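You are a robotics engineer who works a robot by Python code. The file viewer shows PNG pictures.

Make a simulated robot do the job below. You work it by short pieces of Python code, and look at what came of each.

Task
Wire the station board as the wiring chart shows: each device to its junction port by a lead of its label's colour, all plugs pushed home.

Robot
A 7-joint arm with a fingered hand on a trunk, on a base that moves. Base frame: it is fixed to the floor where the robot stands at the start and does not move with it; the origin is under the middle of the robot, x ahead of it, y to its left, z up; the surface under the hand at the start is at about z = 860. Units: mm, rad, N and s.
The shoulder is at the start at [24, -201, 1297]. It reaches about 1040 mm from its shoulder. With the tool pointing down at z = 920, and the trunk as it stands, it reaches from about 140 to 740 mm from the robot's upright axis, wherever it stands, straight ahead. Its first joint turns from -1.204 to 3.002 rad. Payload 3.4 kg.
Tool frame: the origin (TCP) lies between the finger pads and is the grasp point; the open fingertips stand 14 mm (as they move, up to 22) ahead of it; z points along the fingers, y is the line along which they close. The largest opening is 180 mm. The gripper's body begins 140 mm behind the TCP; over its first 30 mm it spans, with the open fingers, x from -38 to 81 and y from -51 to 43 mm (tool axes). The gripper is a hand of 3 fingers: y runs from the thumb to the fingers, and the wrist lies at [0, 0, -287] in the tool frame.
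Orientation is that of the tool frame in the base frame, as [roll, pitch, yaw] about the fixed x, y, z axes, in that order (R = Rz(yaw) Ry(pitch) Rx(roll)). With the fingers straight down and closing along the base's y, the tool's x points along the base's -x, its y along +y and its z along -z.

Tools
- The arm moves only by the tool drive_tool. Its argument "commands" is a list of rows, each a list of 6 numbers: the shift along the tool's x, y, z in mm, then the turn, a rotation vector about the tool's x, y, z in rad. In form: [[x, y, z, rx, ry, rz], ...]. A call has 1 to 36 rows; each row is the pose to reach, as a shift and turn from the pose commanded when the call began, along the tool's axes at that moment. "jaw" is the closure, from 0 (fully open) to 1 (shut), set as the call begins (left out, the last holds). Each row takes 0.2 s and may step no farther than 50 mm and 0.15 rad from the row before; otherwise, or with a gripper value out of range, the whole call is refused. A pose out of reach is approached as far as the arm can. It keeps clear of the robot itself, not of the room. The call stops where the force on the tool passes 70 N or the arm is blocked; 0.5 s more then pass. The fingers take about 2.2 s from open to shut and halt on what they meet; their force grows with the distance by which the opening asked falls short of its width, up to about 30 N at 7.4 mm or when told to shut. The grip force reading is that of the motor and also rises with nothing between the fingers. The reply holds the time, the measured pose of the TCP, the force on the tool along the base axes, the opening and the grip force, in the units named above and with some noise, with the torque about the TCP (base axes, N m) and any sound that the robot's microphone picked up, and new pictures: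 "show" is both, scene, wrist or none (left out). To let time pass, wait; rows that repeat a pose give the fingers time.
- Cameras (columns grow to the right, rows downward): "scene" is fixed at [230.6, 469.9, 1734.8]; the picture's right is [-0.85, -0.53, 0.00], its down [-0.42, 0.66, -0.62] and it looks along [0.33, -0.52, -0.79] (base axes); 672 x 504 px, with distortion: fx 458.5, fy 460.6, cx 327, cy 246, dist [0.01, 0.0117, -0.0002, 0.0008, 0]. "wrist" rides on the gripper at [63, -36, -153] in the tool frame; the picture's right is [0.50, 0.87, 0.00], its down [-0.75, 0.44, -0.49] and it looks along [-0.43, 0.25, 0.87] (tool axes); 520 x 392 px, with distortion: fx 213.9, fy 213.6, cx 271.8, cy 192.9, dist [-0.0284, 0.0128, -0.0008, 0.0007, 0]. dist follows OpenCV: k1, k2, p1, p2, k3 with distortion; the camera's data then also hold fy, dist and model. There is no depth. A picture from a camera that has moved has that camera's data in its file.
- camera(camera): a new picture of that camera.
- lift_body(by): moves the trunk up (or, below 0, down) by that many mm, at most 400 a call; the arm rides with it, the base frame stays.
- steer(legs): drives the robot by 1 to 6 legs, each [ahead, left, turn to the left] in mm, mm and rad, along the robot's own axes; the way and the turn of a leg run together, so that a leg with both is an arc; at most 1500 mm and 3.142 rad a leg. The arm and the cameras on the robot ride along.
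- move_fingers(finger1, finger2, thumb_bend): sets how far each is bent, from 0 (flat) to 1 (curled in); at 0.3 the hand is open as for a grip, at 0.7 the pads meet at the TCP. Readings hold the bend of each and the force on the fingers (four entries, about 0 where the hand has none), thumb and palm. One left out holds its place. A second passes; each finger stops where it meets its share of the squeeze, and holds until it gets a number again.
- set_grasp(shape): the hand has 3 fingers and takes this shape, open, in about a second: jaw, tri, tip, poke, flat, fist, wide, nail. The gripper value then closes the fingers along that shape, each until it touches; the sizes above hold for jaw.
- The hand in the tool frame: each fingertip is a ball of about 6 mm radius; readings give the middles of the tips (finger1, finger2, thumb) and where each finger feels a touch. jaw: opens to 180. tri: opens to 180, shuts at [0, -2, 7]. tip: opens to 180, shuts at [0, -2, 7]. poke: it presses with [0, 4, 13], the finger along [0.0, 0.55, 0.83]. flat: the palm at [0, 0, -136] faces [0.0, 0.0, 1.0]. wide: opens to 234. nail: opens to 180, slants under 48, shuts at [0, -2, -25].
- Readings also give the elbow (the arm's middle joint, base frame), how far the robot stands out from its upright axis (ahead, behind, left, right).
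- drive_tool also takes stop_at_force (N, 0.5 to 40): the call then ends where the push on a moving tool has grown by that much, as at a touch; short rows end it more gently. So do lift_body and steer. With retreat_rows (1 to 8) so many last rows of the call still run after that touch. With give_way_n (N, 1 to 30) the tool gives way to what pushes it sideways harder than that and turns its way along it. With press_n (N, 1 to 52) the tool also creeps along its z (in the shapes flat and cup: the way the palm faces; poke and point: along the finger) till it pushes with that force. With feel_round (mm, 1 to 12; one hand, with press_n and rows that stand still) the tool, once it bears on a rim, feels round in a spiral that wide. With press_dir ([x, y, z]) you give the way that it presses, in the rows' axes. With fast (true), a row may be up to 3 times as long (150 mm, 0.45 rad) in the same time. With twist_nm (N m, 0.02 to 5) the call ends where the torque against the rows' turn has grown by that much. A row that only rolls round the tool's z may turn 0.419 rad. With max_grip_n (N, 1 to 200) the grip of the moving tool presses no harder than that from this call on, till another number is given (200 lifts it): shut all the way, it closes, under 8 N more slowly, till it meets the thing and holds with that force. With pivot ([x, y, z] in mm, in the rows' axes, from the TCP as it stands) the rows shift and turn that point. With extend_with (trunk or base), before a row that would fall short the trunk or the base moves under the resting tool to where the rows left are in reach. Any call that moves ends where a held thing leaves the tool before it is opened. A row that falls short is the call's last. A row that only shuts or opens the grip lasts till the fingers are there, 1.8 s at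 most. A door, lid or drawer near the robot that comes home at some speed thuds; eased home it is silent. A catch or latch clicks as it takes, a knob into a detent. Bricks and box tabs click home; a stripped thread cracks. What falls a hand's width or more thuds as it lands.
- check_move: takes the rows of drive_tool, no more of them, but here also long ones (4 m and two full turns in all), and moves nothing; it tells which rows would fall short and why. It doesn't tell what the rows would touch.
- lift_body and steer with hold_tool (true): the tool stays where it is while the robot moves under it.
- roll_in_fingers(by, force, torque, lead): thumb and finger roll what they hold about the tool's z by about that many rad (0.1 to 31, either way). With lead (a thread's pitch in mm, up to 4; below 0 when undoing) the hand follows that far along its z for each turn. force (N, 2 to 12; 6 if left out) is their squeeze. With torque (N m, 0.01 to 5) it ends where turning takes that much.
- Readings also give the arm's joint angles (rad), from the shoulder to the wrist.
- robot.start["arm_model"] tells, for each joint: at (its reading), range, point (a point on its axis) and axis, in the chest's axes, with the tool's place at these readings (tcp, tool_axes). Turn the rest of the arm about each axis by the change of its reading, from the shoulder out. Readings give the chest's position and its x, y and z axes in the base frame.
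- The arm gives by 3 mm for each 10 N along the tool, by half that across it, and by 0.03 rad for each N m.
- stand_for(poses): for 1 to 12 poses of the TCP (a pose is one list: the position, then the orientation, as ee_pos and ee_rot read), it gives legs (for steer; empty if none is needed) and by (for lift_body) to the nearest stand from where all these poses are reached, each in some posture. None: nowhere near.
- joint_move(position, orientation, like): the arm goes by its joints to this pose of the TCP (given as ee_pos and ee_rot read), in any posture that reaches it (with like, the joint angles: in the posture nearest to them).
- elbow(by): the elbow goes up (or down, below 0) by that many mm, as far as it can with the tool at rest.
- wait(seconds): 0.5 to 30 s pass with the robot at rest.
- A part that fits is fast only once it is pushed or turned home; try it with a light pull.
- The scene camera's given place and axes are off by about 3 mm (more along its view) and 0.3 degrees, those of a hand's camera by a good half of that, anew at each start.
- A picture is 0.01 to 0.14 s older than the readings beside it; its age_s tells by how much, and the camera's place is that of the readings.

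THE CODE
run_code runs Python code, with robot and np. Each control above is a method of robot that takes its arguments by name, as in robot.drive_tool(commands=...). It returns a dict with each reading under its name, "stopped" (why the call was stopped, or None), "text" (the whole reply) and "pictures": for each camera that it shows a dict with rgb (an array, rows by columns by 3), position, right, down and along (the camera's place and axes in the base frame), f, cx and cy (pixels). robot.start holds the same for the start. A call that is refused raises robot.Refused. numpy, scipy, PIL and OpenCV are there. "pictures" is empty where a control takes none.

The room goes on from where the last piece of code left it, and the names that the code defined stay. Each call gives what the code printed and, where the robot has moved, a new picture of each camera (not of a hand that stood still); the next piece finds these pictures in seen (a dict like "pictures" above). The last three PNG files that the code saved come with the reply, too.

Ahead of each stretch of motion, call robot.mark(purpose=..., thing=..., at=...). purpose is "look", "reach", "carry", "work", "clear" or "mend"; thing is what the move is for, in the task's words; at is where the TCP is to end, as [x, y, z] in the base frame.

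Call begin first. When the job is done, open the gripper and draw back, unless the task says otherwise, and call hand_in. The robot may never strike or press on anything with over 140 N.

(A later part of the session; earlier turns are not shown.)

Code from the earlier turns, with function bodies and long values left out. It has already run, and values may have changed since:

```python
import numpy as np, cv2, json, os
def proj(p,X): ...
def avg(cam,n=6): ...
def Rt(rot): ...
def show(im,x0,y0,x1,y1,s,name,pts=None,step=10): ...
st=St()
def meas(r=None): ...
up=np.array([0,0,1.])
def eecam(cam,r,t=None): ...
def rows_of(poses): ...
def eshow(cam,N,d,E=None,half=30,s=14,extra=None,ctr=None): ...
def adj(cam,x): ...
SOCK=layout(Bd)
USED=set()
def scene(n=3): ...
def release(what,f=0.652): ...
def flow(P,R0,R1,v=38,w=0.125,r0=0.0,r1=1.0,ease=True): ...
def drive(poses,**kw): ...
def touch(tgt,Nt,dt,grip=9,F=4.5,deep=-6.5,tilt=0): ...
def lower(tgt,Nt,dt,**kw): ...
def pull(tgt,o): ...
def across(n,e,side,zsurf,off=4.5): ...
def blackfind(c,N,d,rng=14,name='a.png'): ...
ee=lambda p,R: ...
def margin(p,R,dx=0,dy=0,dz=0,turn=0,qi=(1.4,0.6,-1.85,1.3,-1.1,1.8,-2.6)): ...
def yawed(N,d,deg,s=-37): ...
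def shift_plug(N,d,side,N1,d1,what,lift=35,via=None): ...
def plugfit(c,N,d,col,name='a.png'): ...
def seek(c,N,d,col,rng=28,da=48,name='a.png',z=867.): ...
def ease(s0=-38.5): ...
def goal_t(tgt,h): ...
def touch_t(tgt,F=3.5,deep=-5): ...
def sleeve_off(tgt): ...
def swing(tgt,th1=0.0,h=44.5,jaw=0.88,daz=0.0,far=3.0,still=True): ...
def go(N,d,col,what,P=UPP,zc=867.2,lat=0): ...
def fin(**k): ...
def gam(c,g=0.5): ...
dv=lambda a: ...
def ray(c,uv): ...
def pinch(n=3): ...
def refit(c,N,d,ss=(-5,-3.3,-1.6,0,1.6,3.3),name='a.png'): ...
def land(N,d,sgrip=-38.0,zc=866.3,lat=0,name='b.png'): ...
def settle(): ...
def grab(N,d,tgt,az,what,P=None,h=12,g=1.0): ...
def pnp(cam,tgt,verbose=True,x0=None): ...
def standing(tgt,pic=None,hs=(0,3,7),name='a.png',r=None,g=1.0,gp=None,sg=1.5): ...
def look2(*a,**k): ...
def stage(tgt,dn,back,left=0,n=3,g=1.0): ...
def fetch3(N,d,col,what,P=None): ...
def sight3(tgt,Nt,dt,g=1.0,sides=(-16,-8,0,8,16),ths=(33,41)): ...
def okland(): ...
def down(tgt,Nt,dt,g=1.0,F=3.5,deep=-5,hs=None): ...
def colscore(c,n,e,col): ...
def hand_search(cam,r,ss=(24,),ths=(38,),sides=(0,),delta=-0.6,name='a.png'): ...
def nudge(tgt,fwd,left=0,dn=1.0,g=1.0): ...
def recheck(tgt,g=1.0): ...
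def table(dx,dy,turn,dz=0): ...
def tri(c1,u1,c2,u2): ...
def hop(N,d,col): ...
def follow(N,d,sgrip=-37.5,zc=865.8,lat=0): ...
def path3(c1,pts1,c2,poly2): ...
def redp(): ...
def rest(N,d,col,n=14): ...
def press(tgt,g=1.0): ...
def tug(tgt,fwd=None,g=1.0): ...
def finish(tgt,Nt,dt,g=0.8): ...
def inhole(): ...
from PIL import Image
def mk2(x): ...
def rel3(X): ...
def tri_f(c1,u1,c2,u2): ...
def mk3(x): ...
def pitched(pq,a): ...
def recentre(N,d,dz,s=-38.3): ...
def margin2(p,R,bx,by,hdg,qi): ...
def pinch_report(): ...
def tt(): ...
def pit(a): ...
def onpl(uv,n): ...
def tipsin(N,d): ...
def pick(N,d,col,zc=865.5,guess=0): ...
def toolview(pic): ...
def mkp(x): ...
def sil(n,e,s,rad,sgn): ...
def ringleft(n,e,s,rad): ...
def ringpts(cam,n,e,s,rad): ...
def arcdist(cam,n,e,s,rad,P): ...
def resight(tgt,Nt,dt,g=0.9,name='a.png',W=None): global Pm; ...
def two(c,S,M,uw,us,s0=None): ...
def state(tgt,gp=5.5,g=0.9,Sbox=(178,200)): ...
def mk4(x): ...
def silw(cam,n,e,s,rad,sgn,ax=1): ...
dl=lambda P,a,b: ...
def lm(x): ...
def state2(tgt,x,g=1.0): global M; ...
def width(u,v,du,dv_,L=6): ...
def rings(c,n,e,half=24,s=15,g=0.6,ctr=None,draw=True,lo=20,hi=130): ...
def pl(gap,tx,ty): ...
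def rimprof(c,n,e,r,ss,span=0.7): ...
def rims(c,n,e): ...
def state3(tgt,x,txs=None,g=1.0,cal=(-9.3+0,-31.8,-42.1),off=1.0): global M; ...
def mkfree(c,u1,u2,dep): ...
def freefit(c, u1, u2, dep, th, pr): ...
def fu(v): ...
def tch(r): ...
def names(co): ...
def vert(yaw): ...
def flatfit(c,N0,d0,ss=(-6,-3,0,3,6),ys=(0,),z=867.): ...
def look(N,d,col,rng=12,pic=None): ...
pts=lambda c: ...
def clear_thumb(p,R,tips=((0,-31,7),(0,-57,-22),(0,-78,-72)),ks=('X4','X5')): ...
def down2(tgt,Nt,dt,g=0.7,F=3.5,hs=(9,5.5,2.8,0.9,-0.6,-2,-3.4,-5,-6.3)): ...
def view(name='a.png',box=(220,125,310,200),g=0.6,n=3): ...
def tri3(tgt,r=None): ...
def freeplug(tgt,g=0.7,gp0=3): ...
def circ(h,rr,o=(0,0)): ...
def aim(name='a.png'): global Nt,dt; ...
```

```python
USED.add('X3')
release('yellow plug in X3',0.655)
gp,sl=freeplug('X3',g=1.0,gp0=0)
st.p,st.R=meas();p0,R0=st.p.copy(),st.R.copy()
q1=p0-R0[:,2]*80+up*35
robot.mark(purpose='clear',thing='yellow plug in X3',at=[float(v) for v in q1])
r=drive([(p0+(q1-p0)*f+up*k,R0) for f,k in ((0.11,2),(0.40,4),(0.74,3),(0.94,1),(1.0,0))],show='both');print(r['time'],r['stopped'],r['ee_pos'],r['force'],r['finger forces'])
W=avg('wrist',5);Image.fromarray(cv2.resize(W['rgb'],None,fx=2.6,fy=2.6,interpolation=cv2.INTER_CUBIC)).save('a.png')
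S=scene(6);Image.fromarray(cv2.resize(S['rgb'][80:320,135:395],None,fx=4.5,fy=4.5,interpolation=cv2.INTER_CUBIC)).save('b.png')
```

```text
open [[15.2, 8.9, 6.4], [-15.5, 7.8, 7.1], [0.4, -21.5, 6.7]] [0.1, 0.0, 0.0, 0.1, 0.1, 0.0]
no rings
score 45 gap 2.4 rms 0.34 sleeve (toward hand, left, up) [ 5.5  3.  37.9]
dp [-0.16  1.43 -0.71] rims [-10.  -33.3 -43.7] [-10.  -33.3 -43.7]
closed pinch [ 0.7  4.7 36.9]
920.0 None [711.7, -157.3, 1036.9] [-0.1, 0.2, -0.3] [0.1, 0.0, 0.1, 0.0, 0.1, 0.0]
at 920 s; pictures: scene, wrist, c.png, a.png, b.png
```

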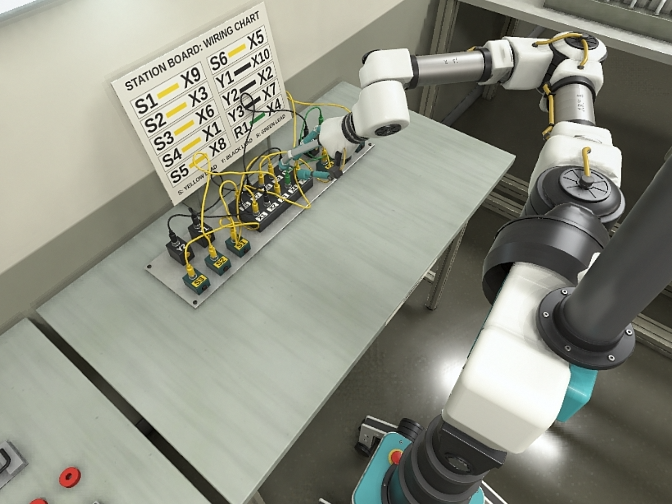

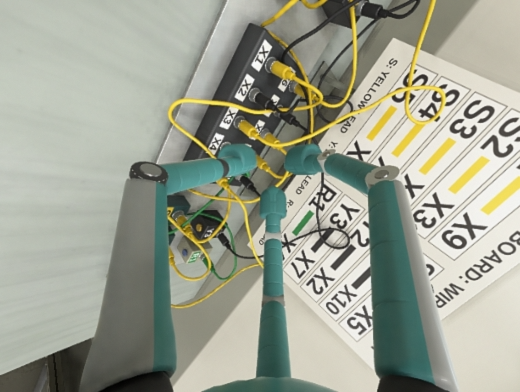

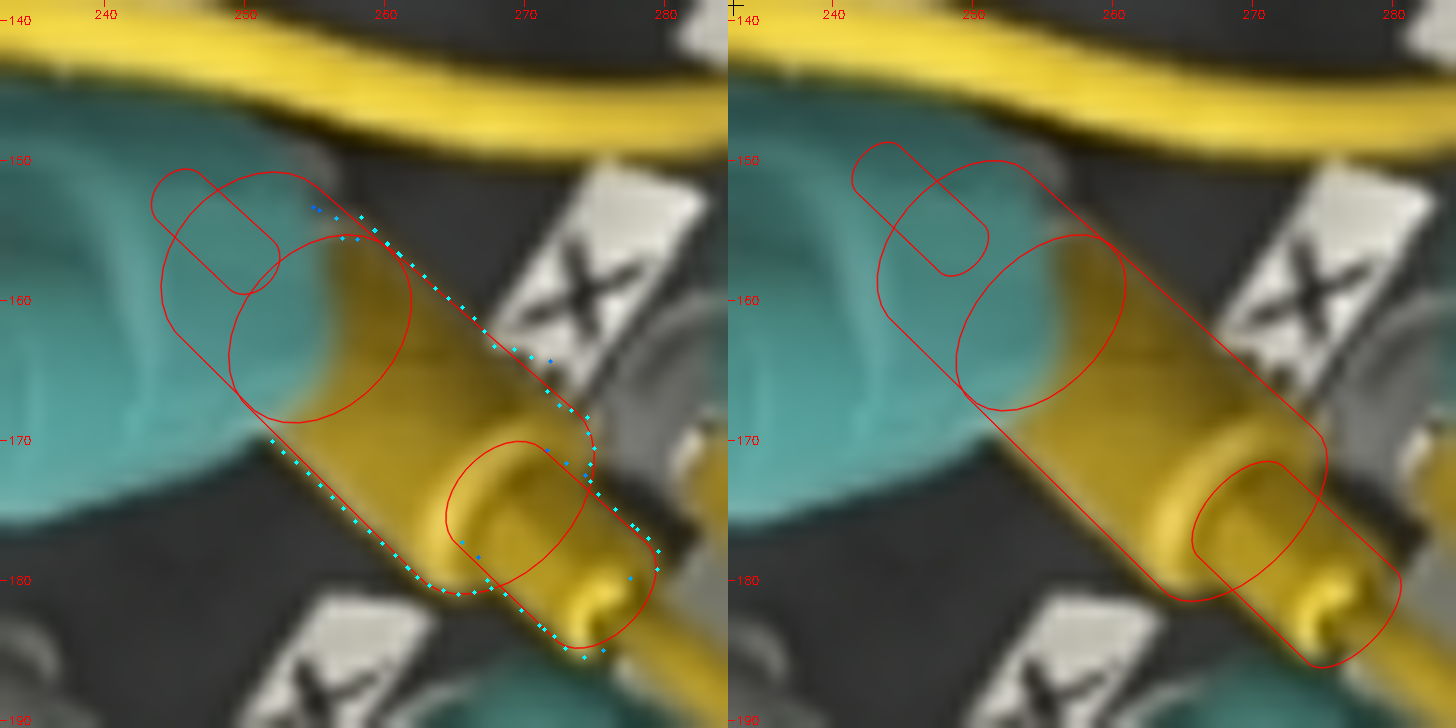

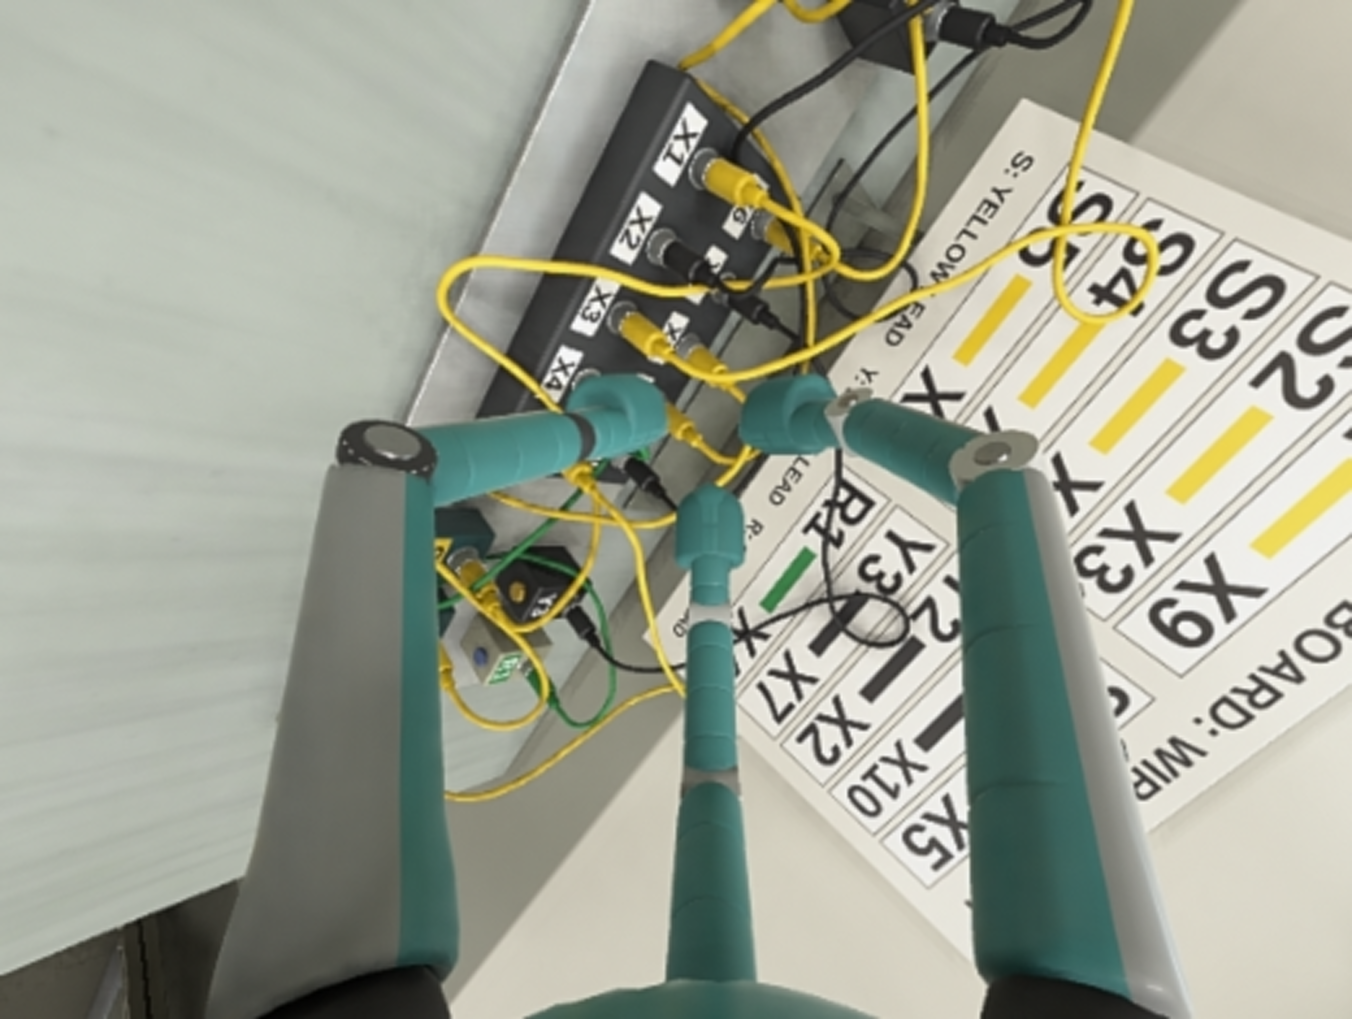

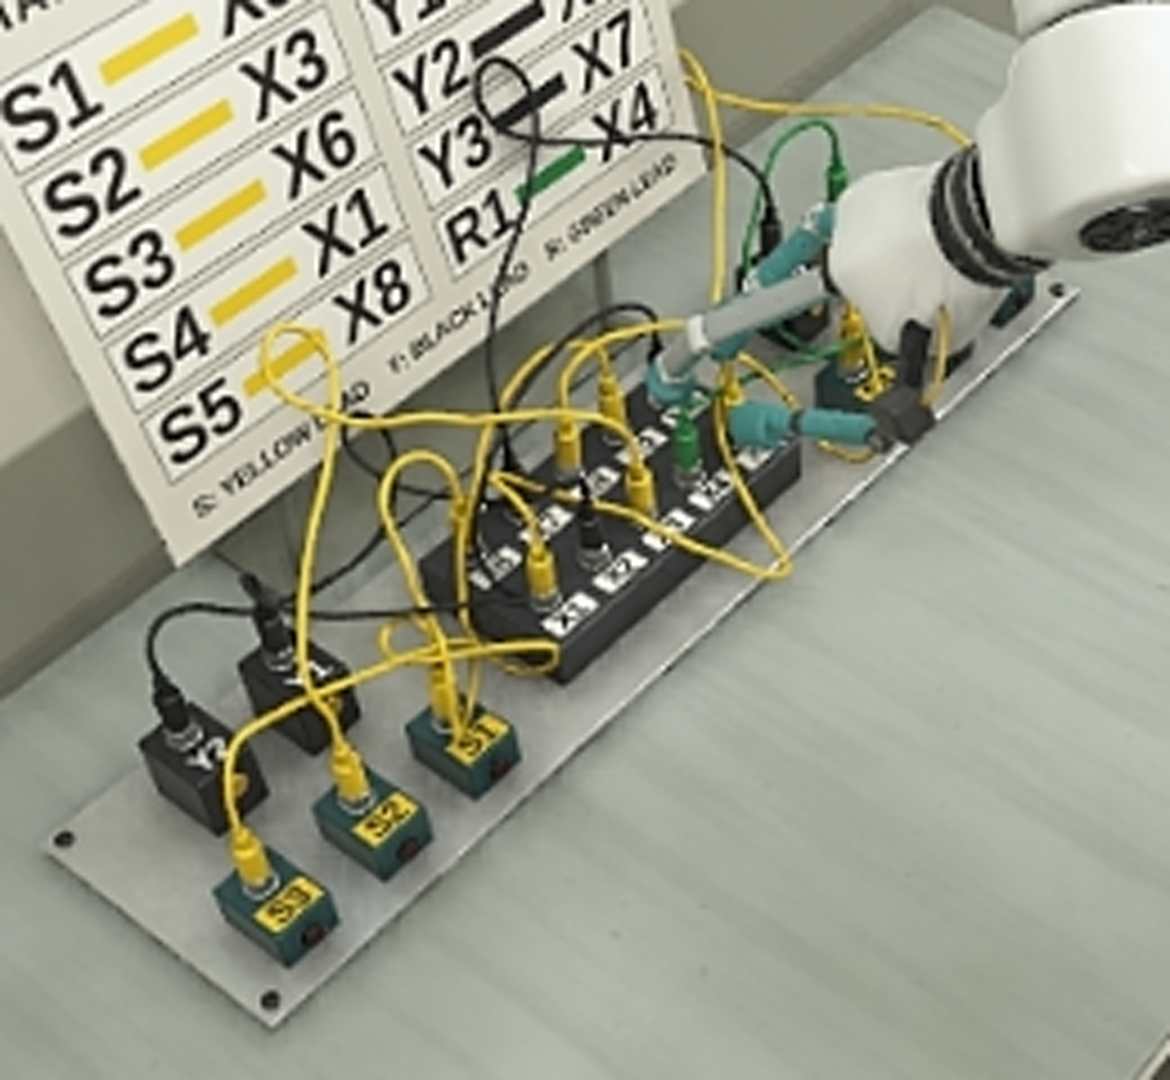

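```python
def sheet(c,ks,half,s,name,g=0.8,cols=5):
    ims=[]
    for k in ks:
        im=eshow(gam(c,g),SOCK[k],-up,None,half=half,s=s,ctr=proj(c,SOCK[k]+up*16)).astype(np.uint8).copy();cv2.putText(im,k,(8,im.shape[0]-10),0,0.9,(0,0,255),2);ims.append(im)
    while len(ims)%cols: ims.append(ims[0]*0)
    Image.fromarray(np.vstack([np.hstack(ims[i:i+cols]) for i in range(0,len(ims),cols)])).save(name)
W=avg('wrist',10);c=adj(eecam(W,st.r),st.x0);Wc1=c
sheet(c,['X1','X2','X3','X6','X7','X8','X10','Y1','S4','Y3','R1','X9'],16,11,'a.png',cols=4)
print(sorted(USED),len(USED))
```

```text
['R1', 'S1', 'S2', 'S3', 'S4', 'S5', 'S6', 'X1', 'X10', 'X2', 'X3', 'X4', 'X5', 'X6', 'X7', 'X8', 'X9', 'Y1', 'Y2', 'Y3'] 20
at 920 s; pictures: a.png
```

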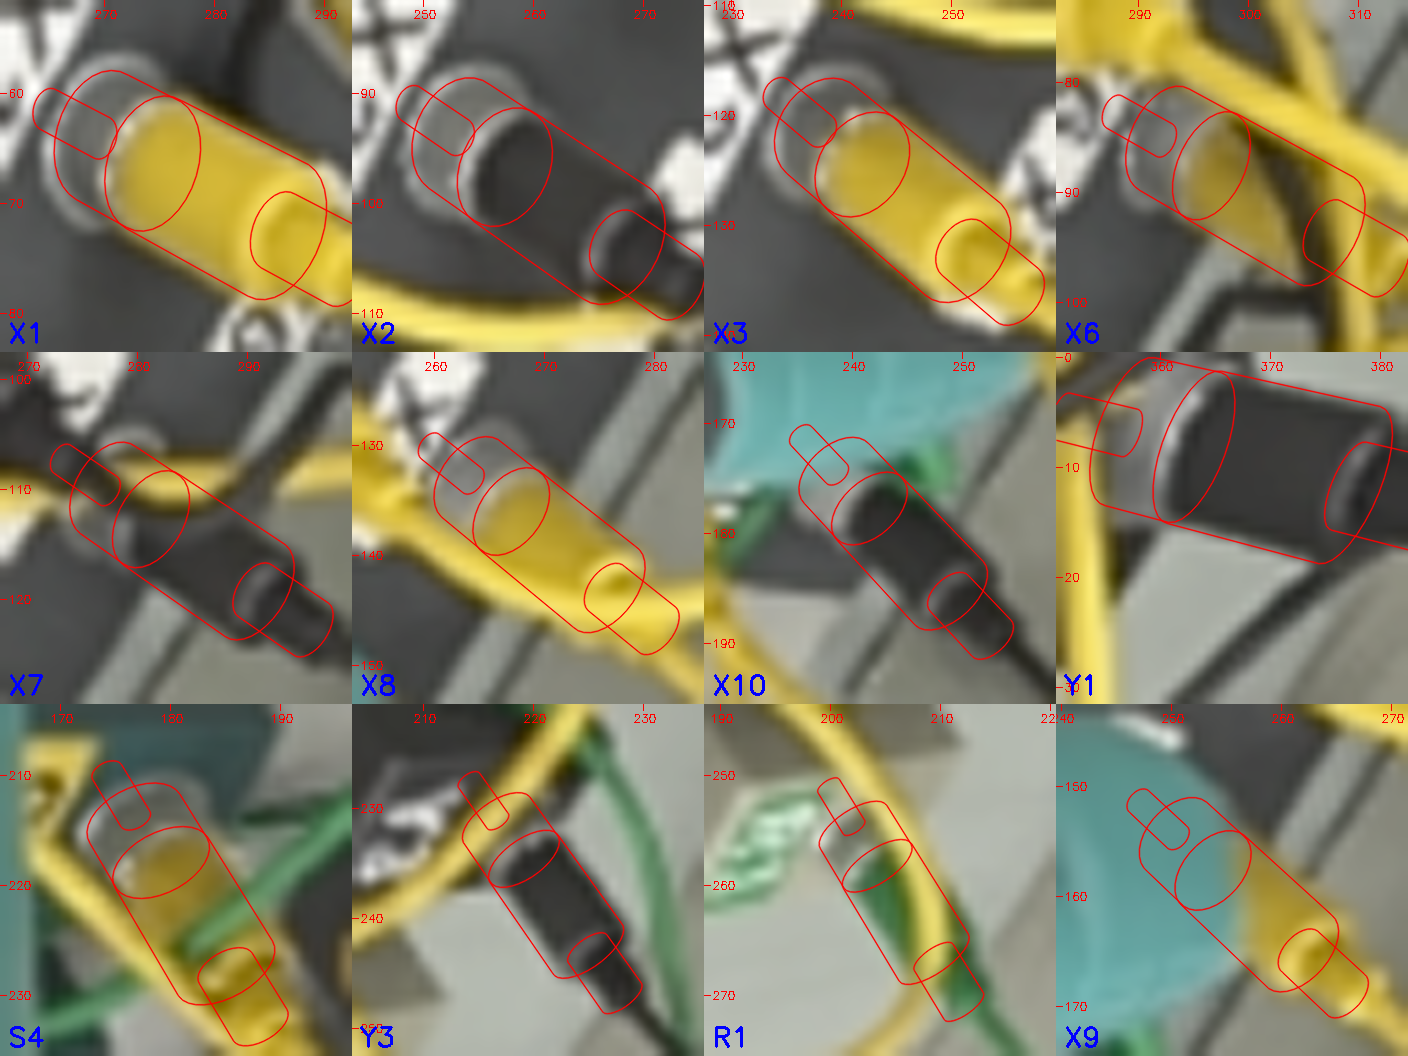

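```python
st.p,st.R=meas();p0,R0=st.p.copy(),st.R.copy()
for q1,rl in (([590,-190,1085],2.75),([610,-200,1100],2.7),([630,-220,1100],2.6)):
    q1=np.array(q1,float);R1=Rt([rl,0,1.62]);ps=flow([p0,p0+[-45,-5,35],q1],R0,R1,v=36,w=0.11)
    t=robot.check_move(commands=rows_of(ps))['text'];print(q1,t,len(ps),margin(q1,R1,qi=np.array(st.r['joint angles']))[:3])
    if 'every row is in reach' in t: break
if 'every row is in reach' in t:
    robot.mark(purpose='clear',thing='station board',at=[float(v) for v in q1])
    r=drive(ps+[ps[-1]]*3,jaw=0.0,max_grip_n=200,show='both');print(r['time'],r['stopped'],r['ee_pos'],r['opening'],r['force'],r['fingertips'])
    S=scene(12);Image.fromarray(cv2.resize(S['rgb'][80:320,135:395],None,fx=4.5,fy=4.5,interpolation=cv2.INTER_CUBIC)).save('b.png')
    sheet(S,['S1','S2','S3','S4','S5','S6','Y1','Y2','Y3','R1']+['X%d'%i for i in range(1,11)],12,12,'a.png',g=0.8)
    W=avg('wrist',8);Image.fromarray(cv2.resize(W['rgb'],None,fx=2.6,fy=2.6,interpolation=cv2.INTER_CUBIC)).save('c.png')
```

```text
[ 590. -190. 1085.] every row is in reach
fingertips at the last pose, as now bent (base frame): [[600.0, -175.0, 1080.0], [602.0, -205.0, 1080.0], [572.0, -192.0, 1068.0]] 7 (0.34, 4, 0.0)
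922.0 None [590.4, -189.9, 1083.3] 179.9 [1.4, -0.6, -0.1] [[82.7, 49.0, 7.6], [-83.1, 47.9, 7.8], [-0.3, -96.4, 8.2]]
at 922 s; pictures: scene, wrist, b.png, a.png, c.png
```

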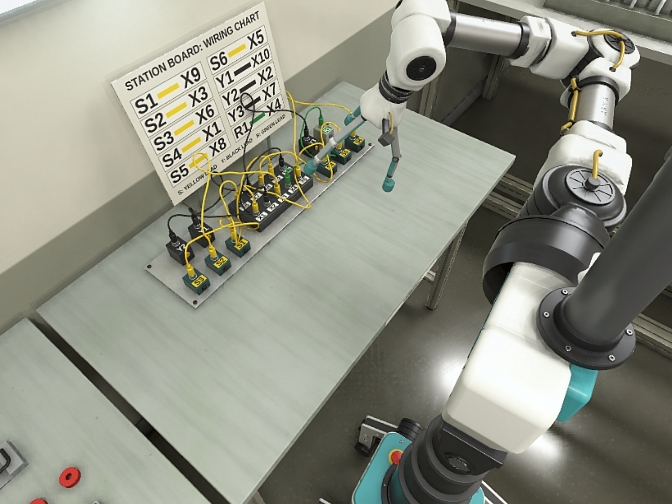

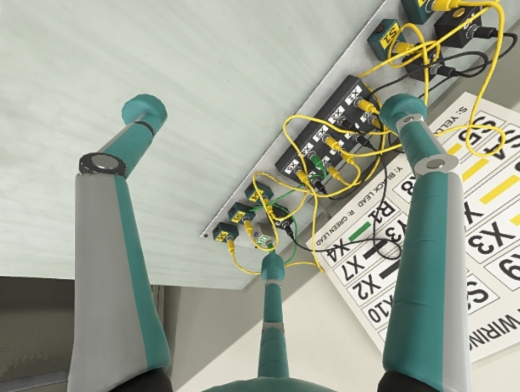

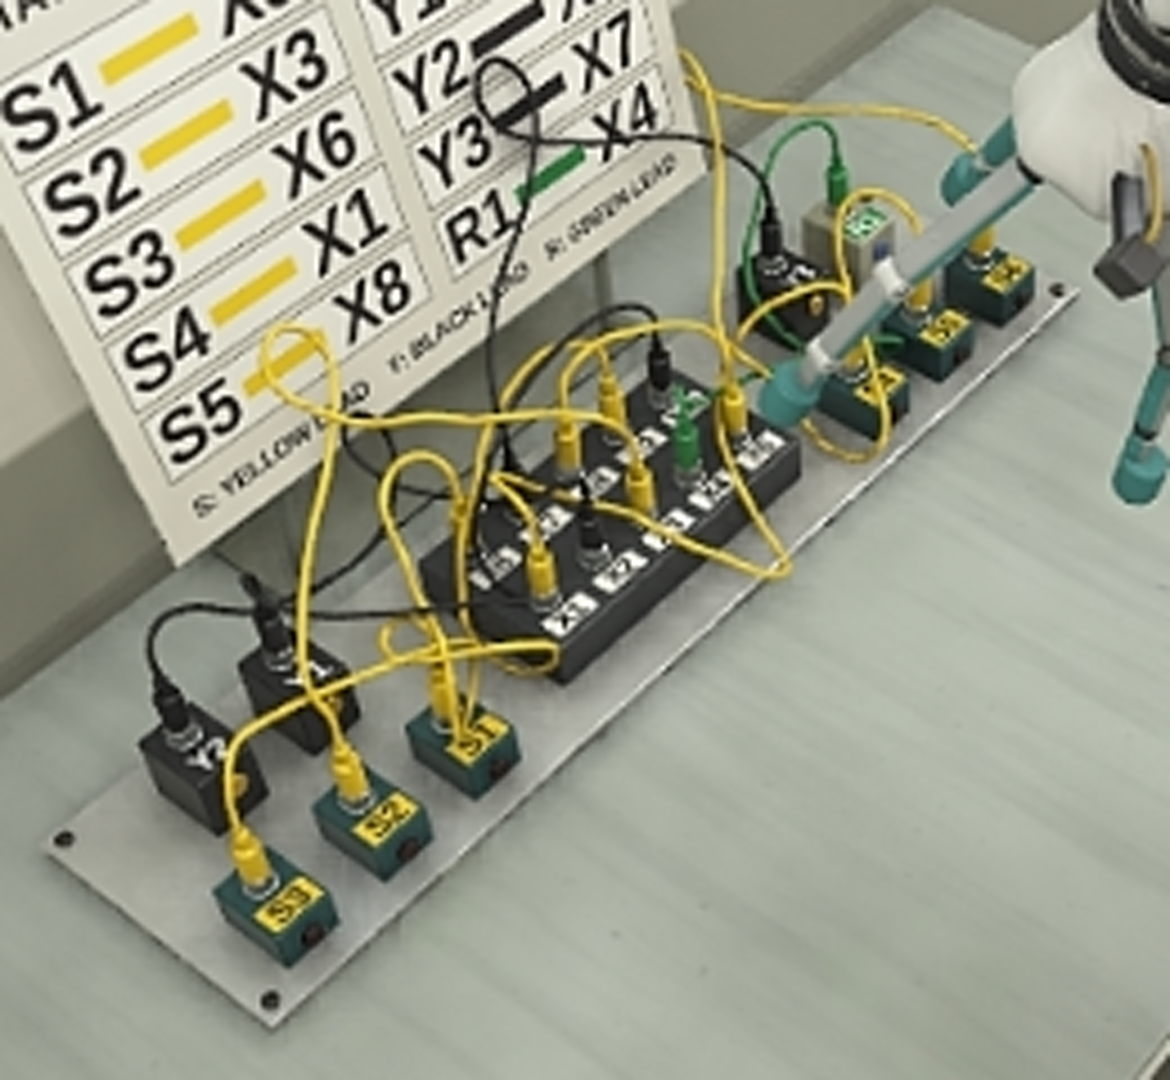

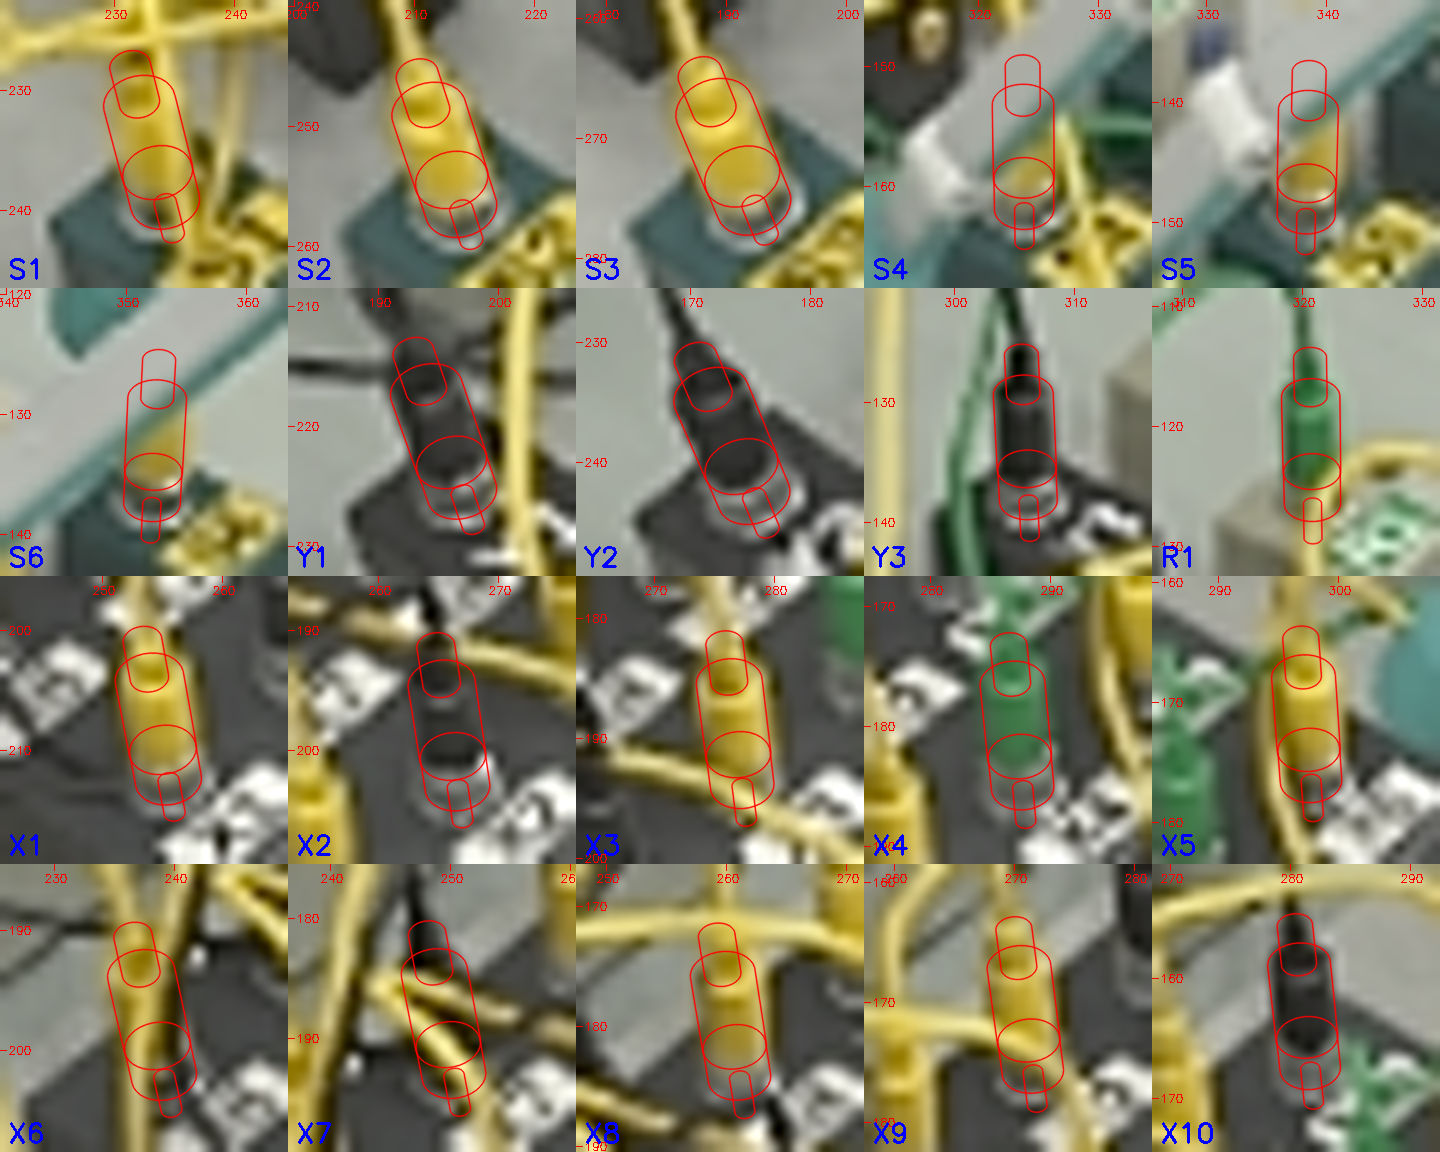

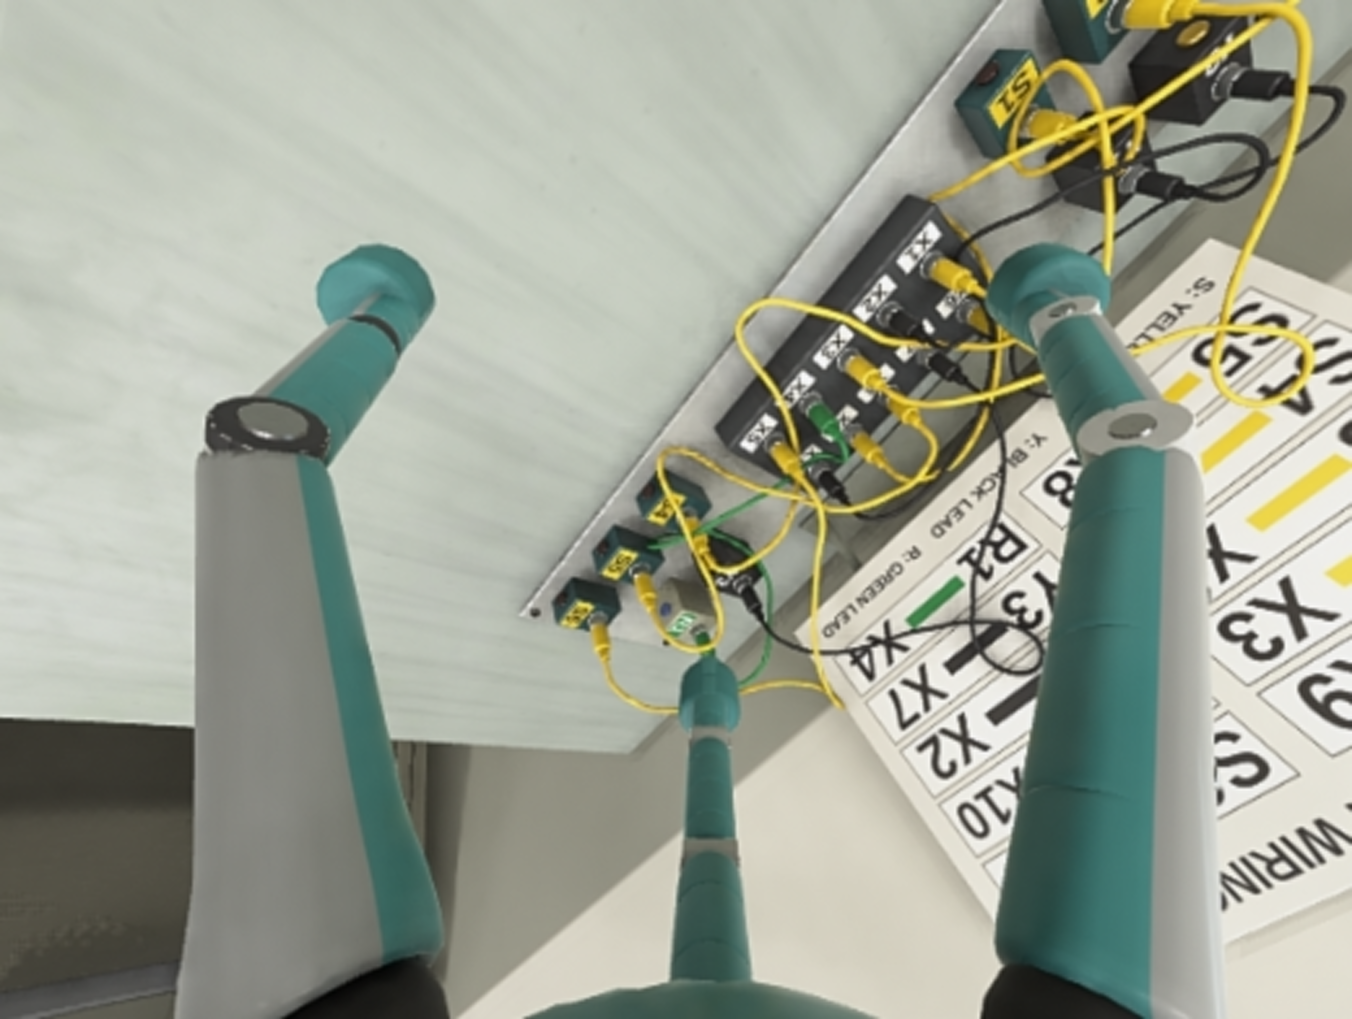

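```python
c=adj(eecam(W,st.r),st.x0)
sheet(c,['S1','S2','Y2','Y1','S5','S6','X4','X5','X9','X3'],14,10,'a.png',cols=5)
S0=robot.start['pictures']['scene']['rgb']
Image.fromarray(np.hstack([S0,S['rgb']])).save('b.png')
show(S['rgb'],105,0,300,210,5,'c.png');
```

```text
at 922 s; pictures: a.png, b.png, c.png
```

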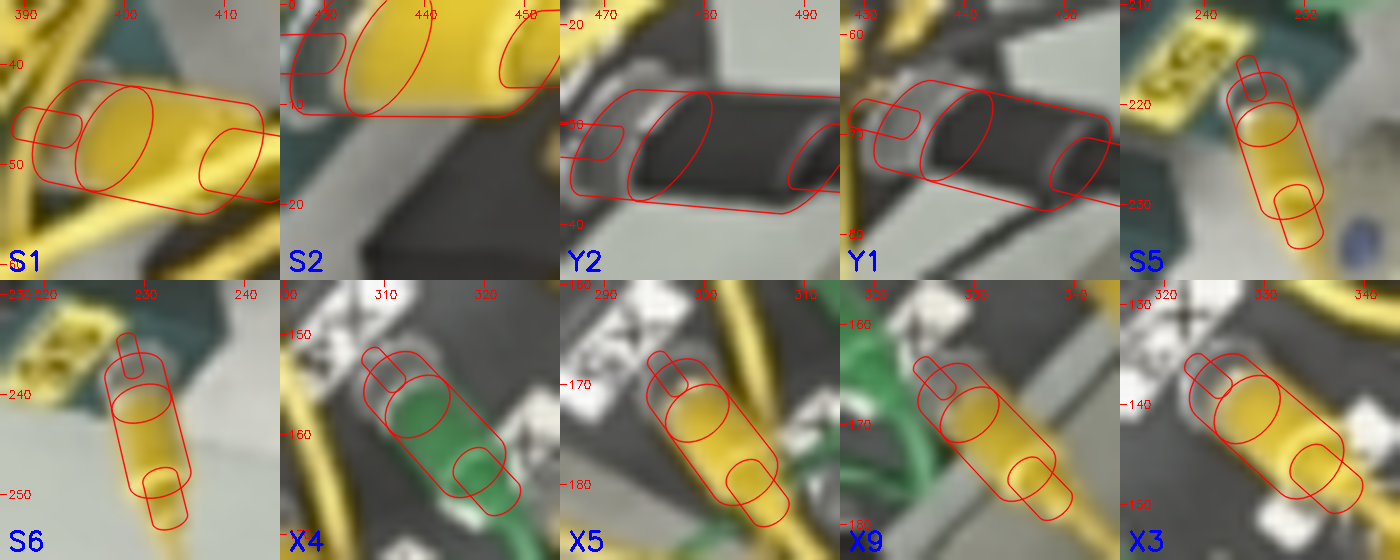

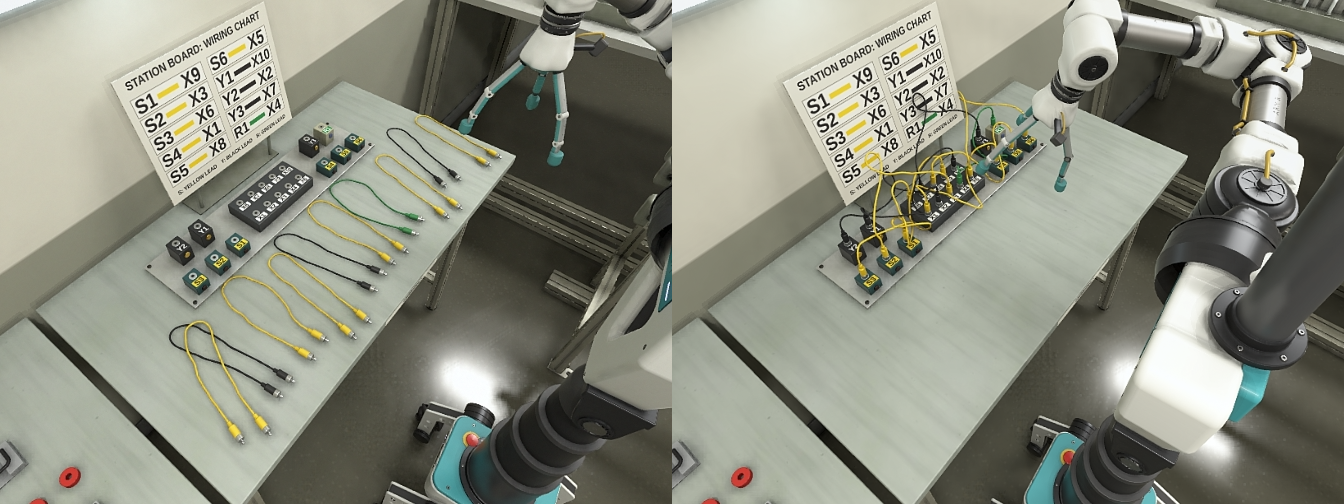

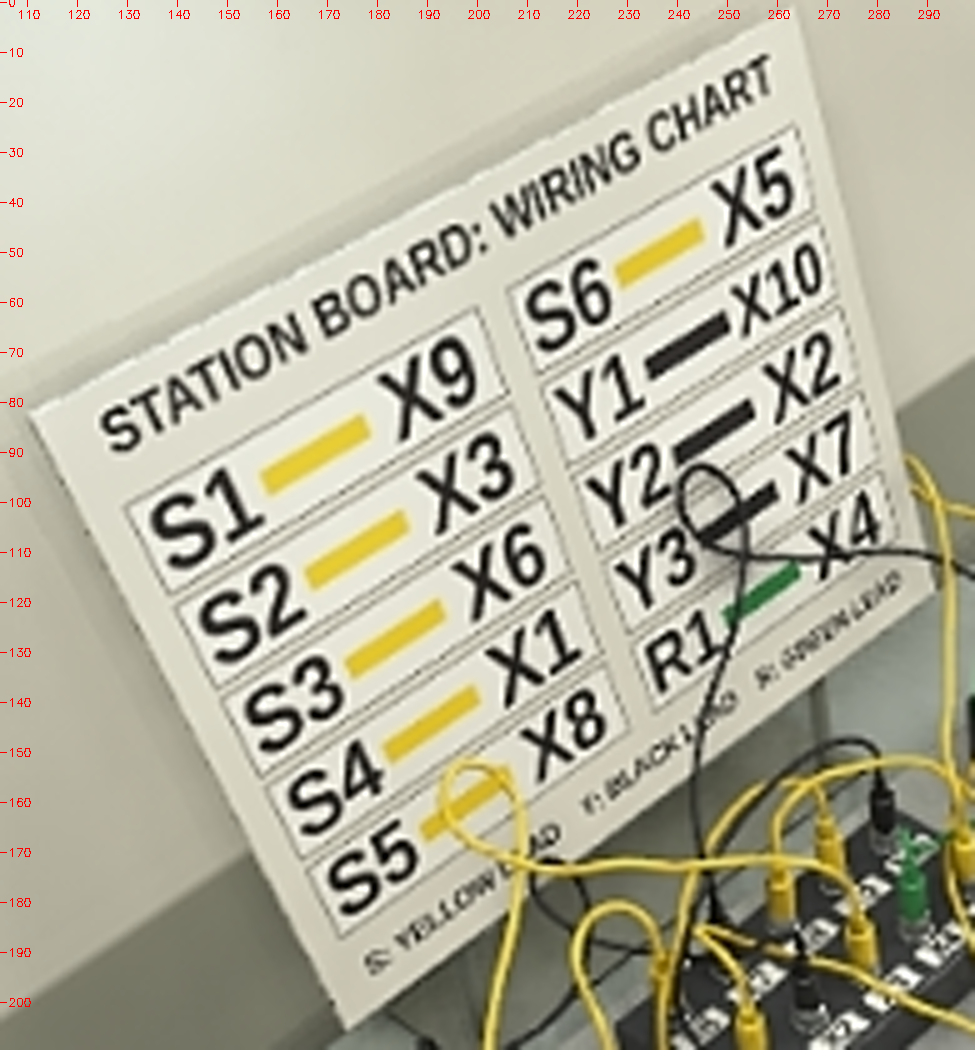

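Request:
hand_in()

```text
Handed in.
```

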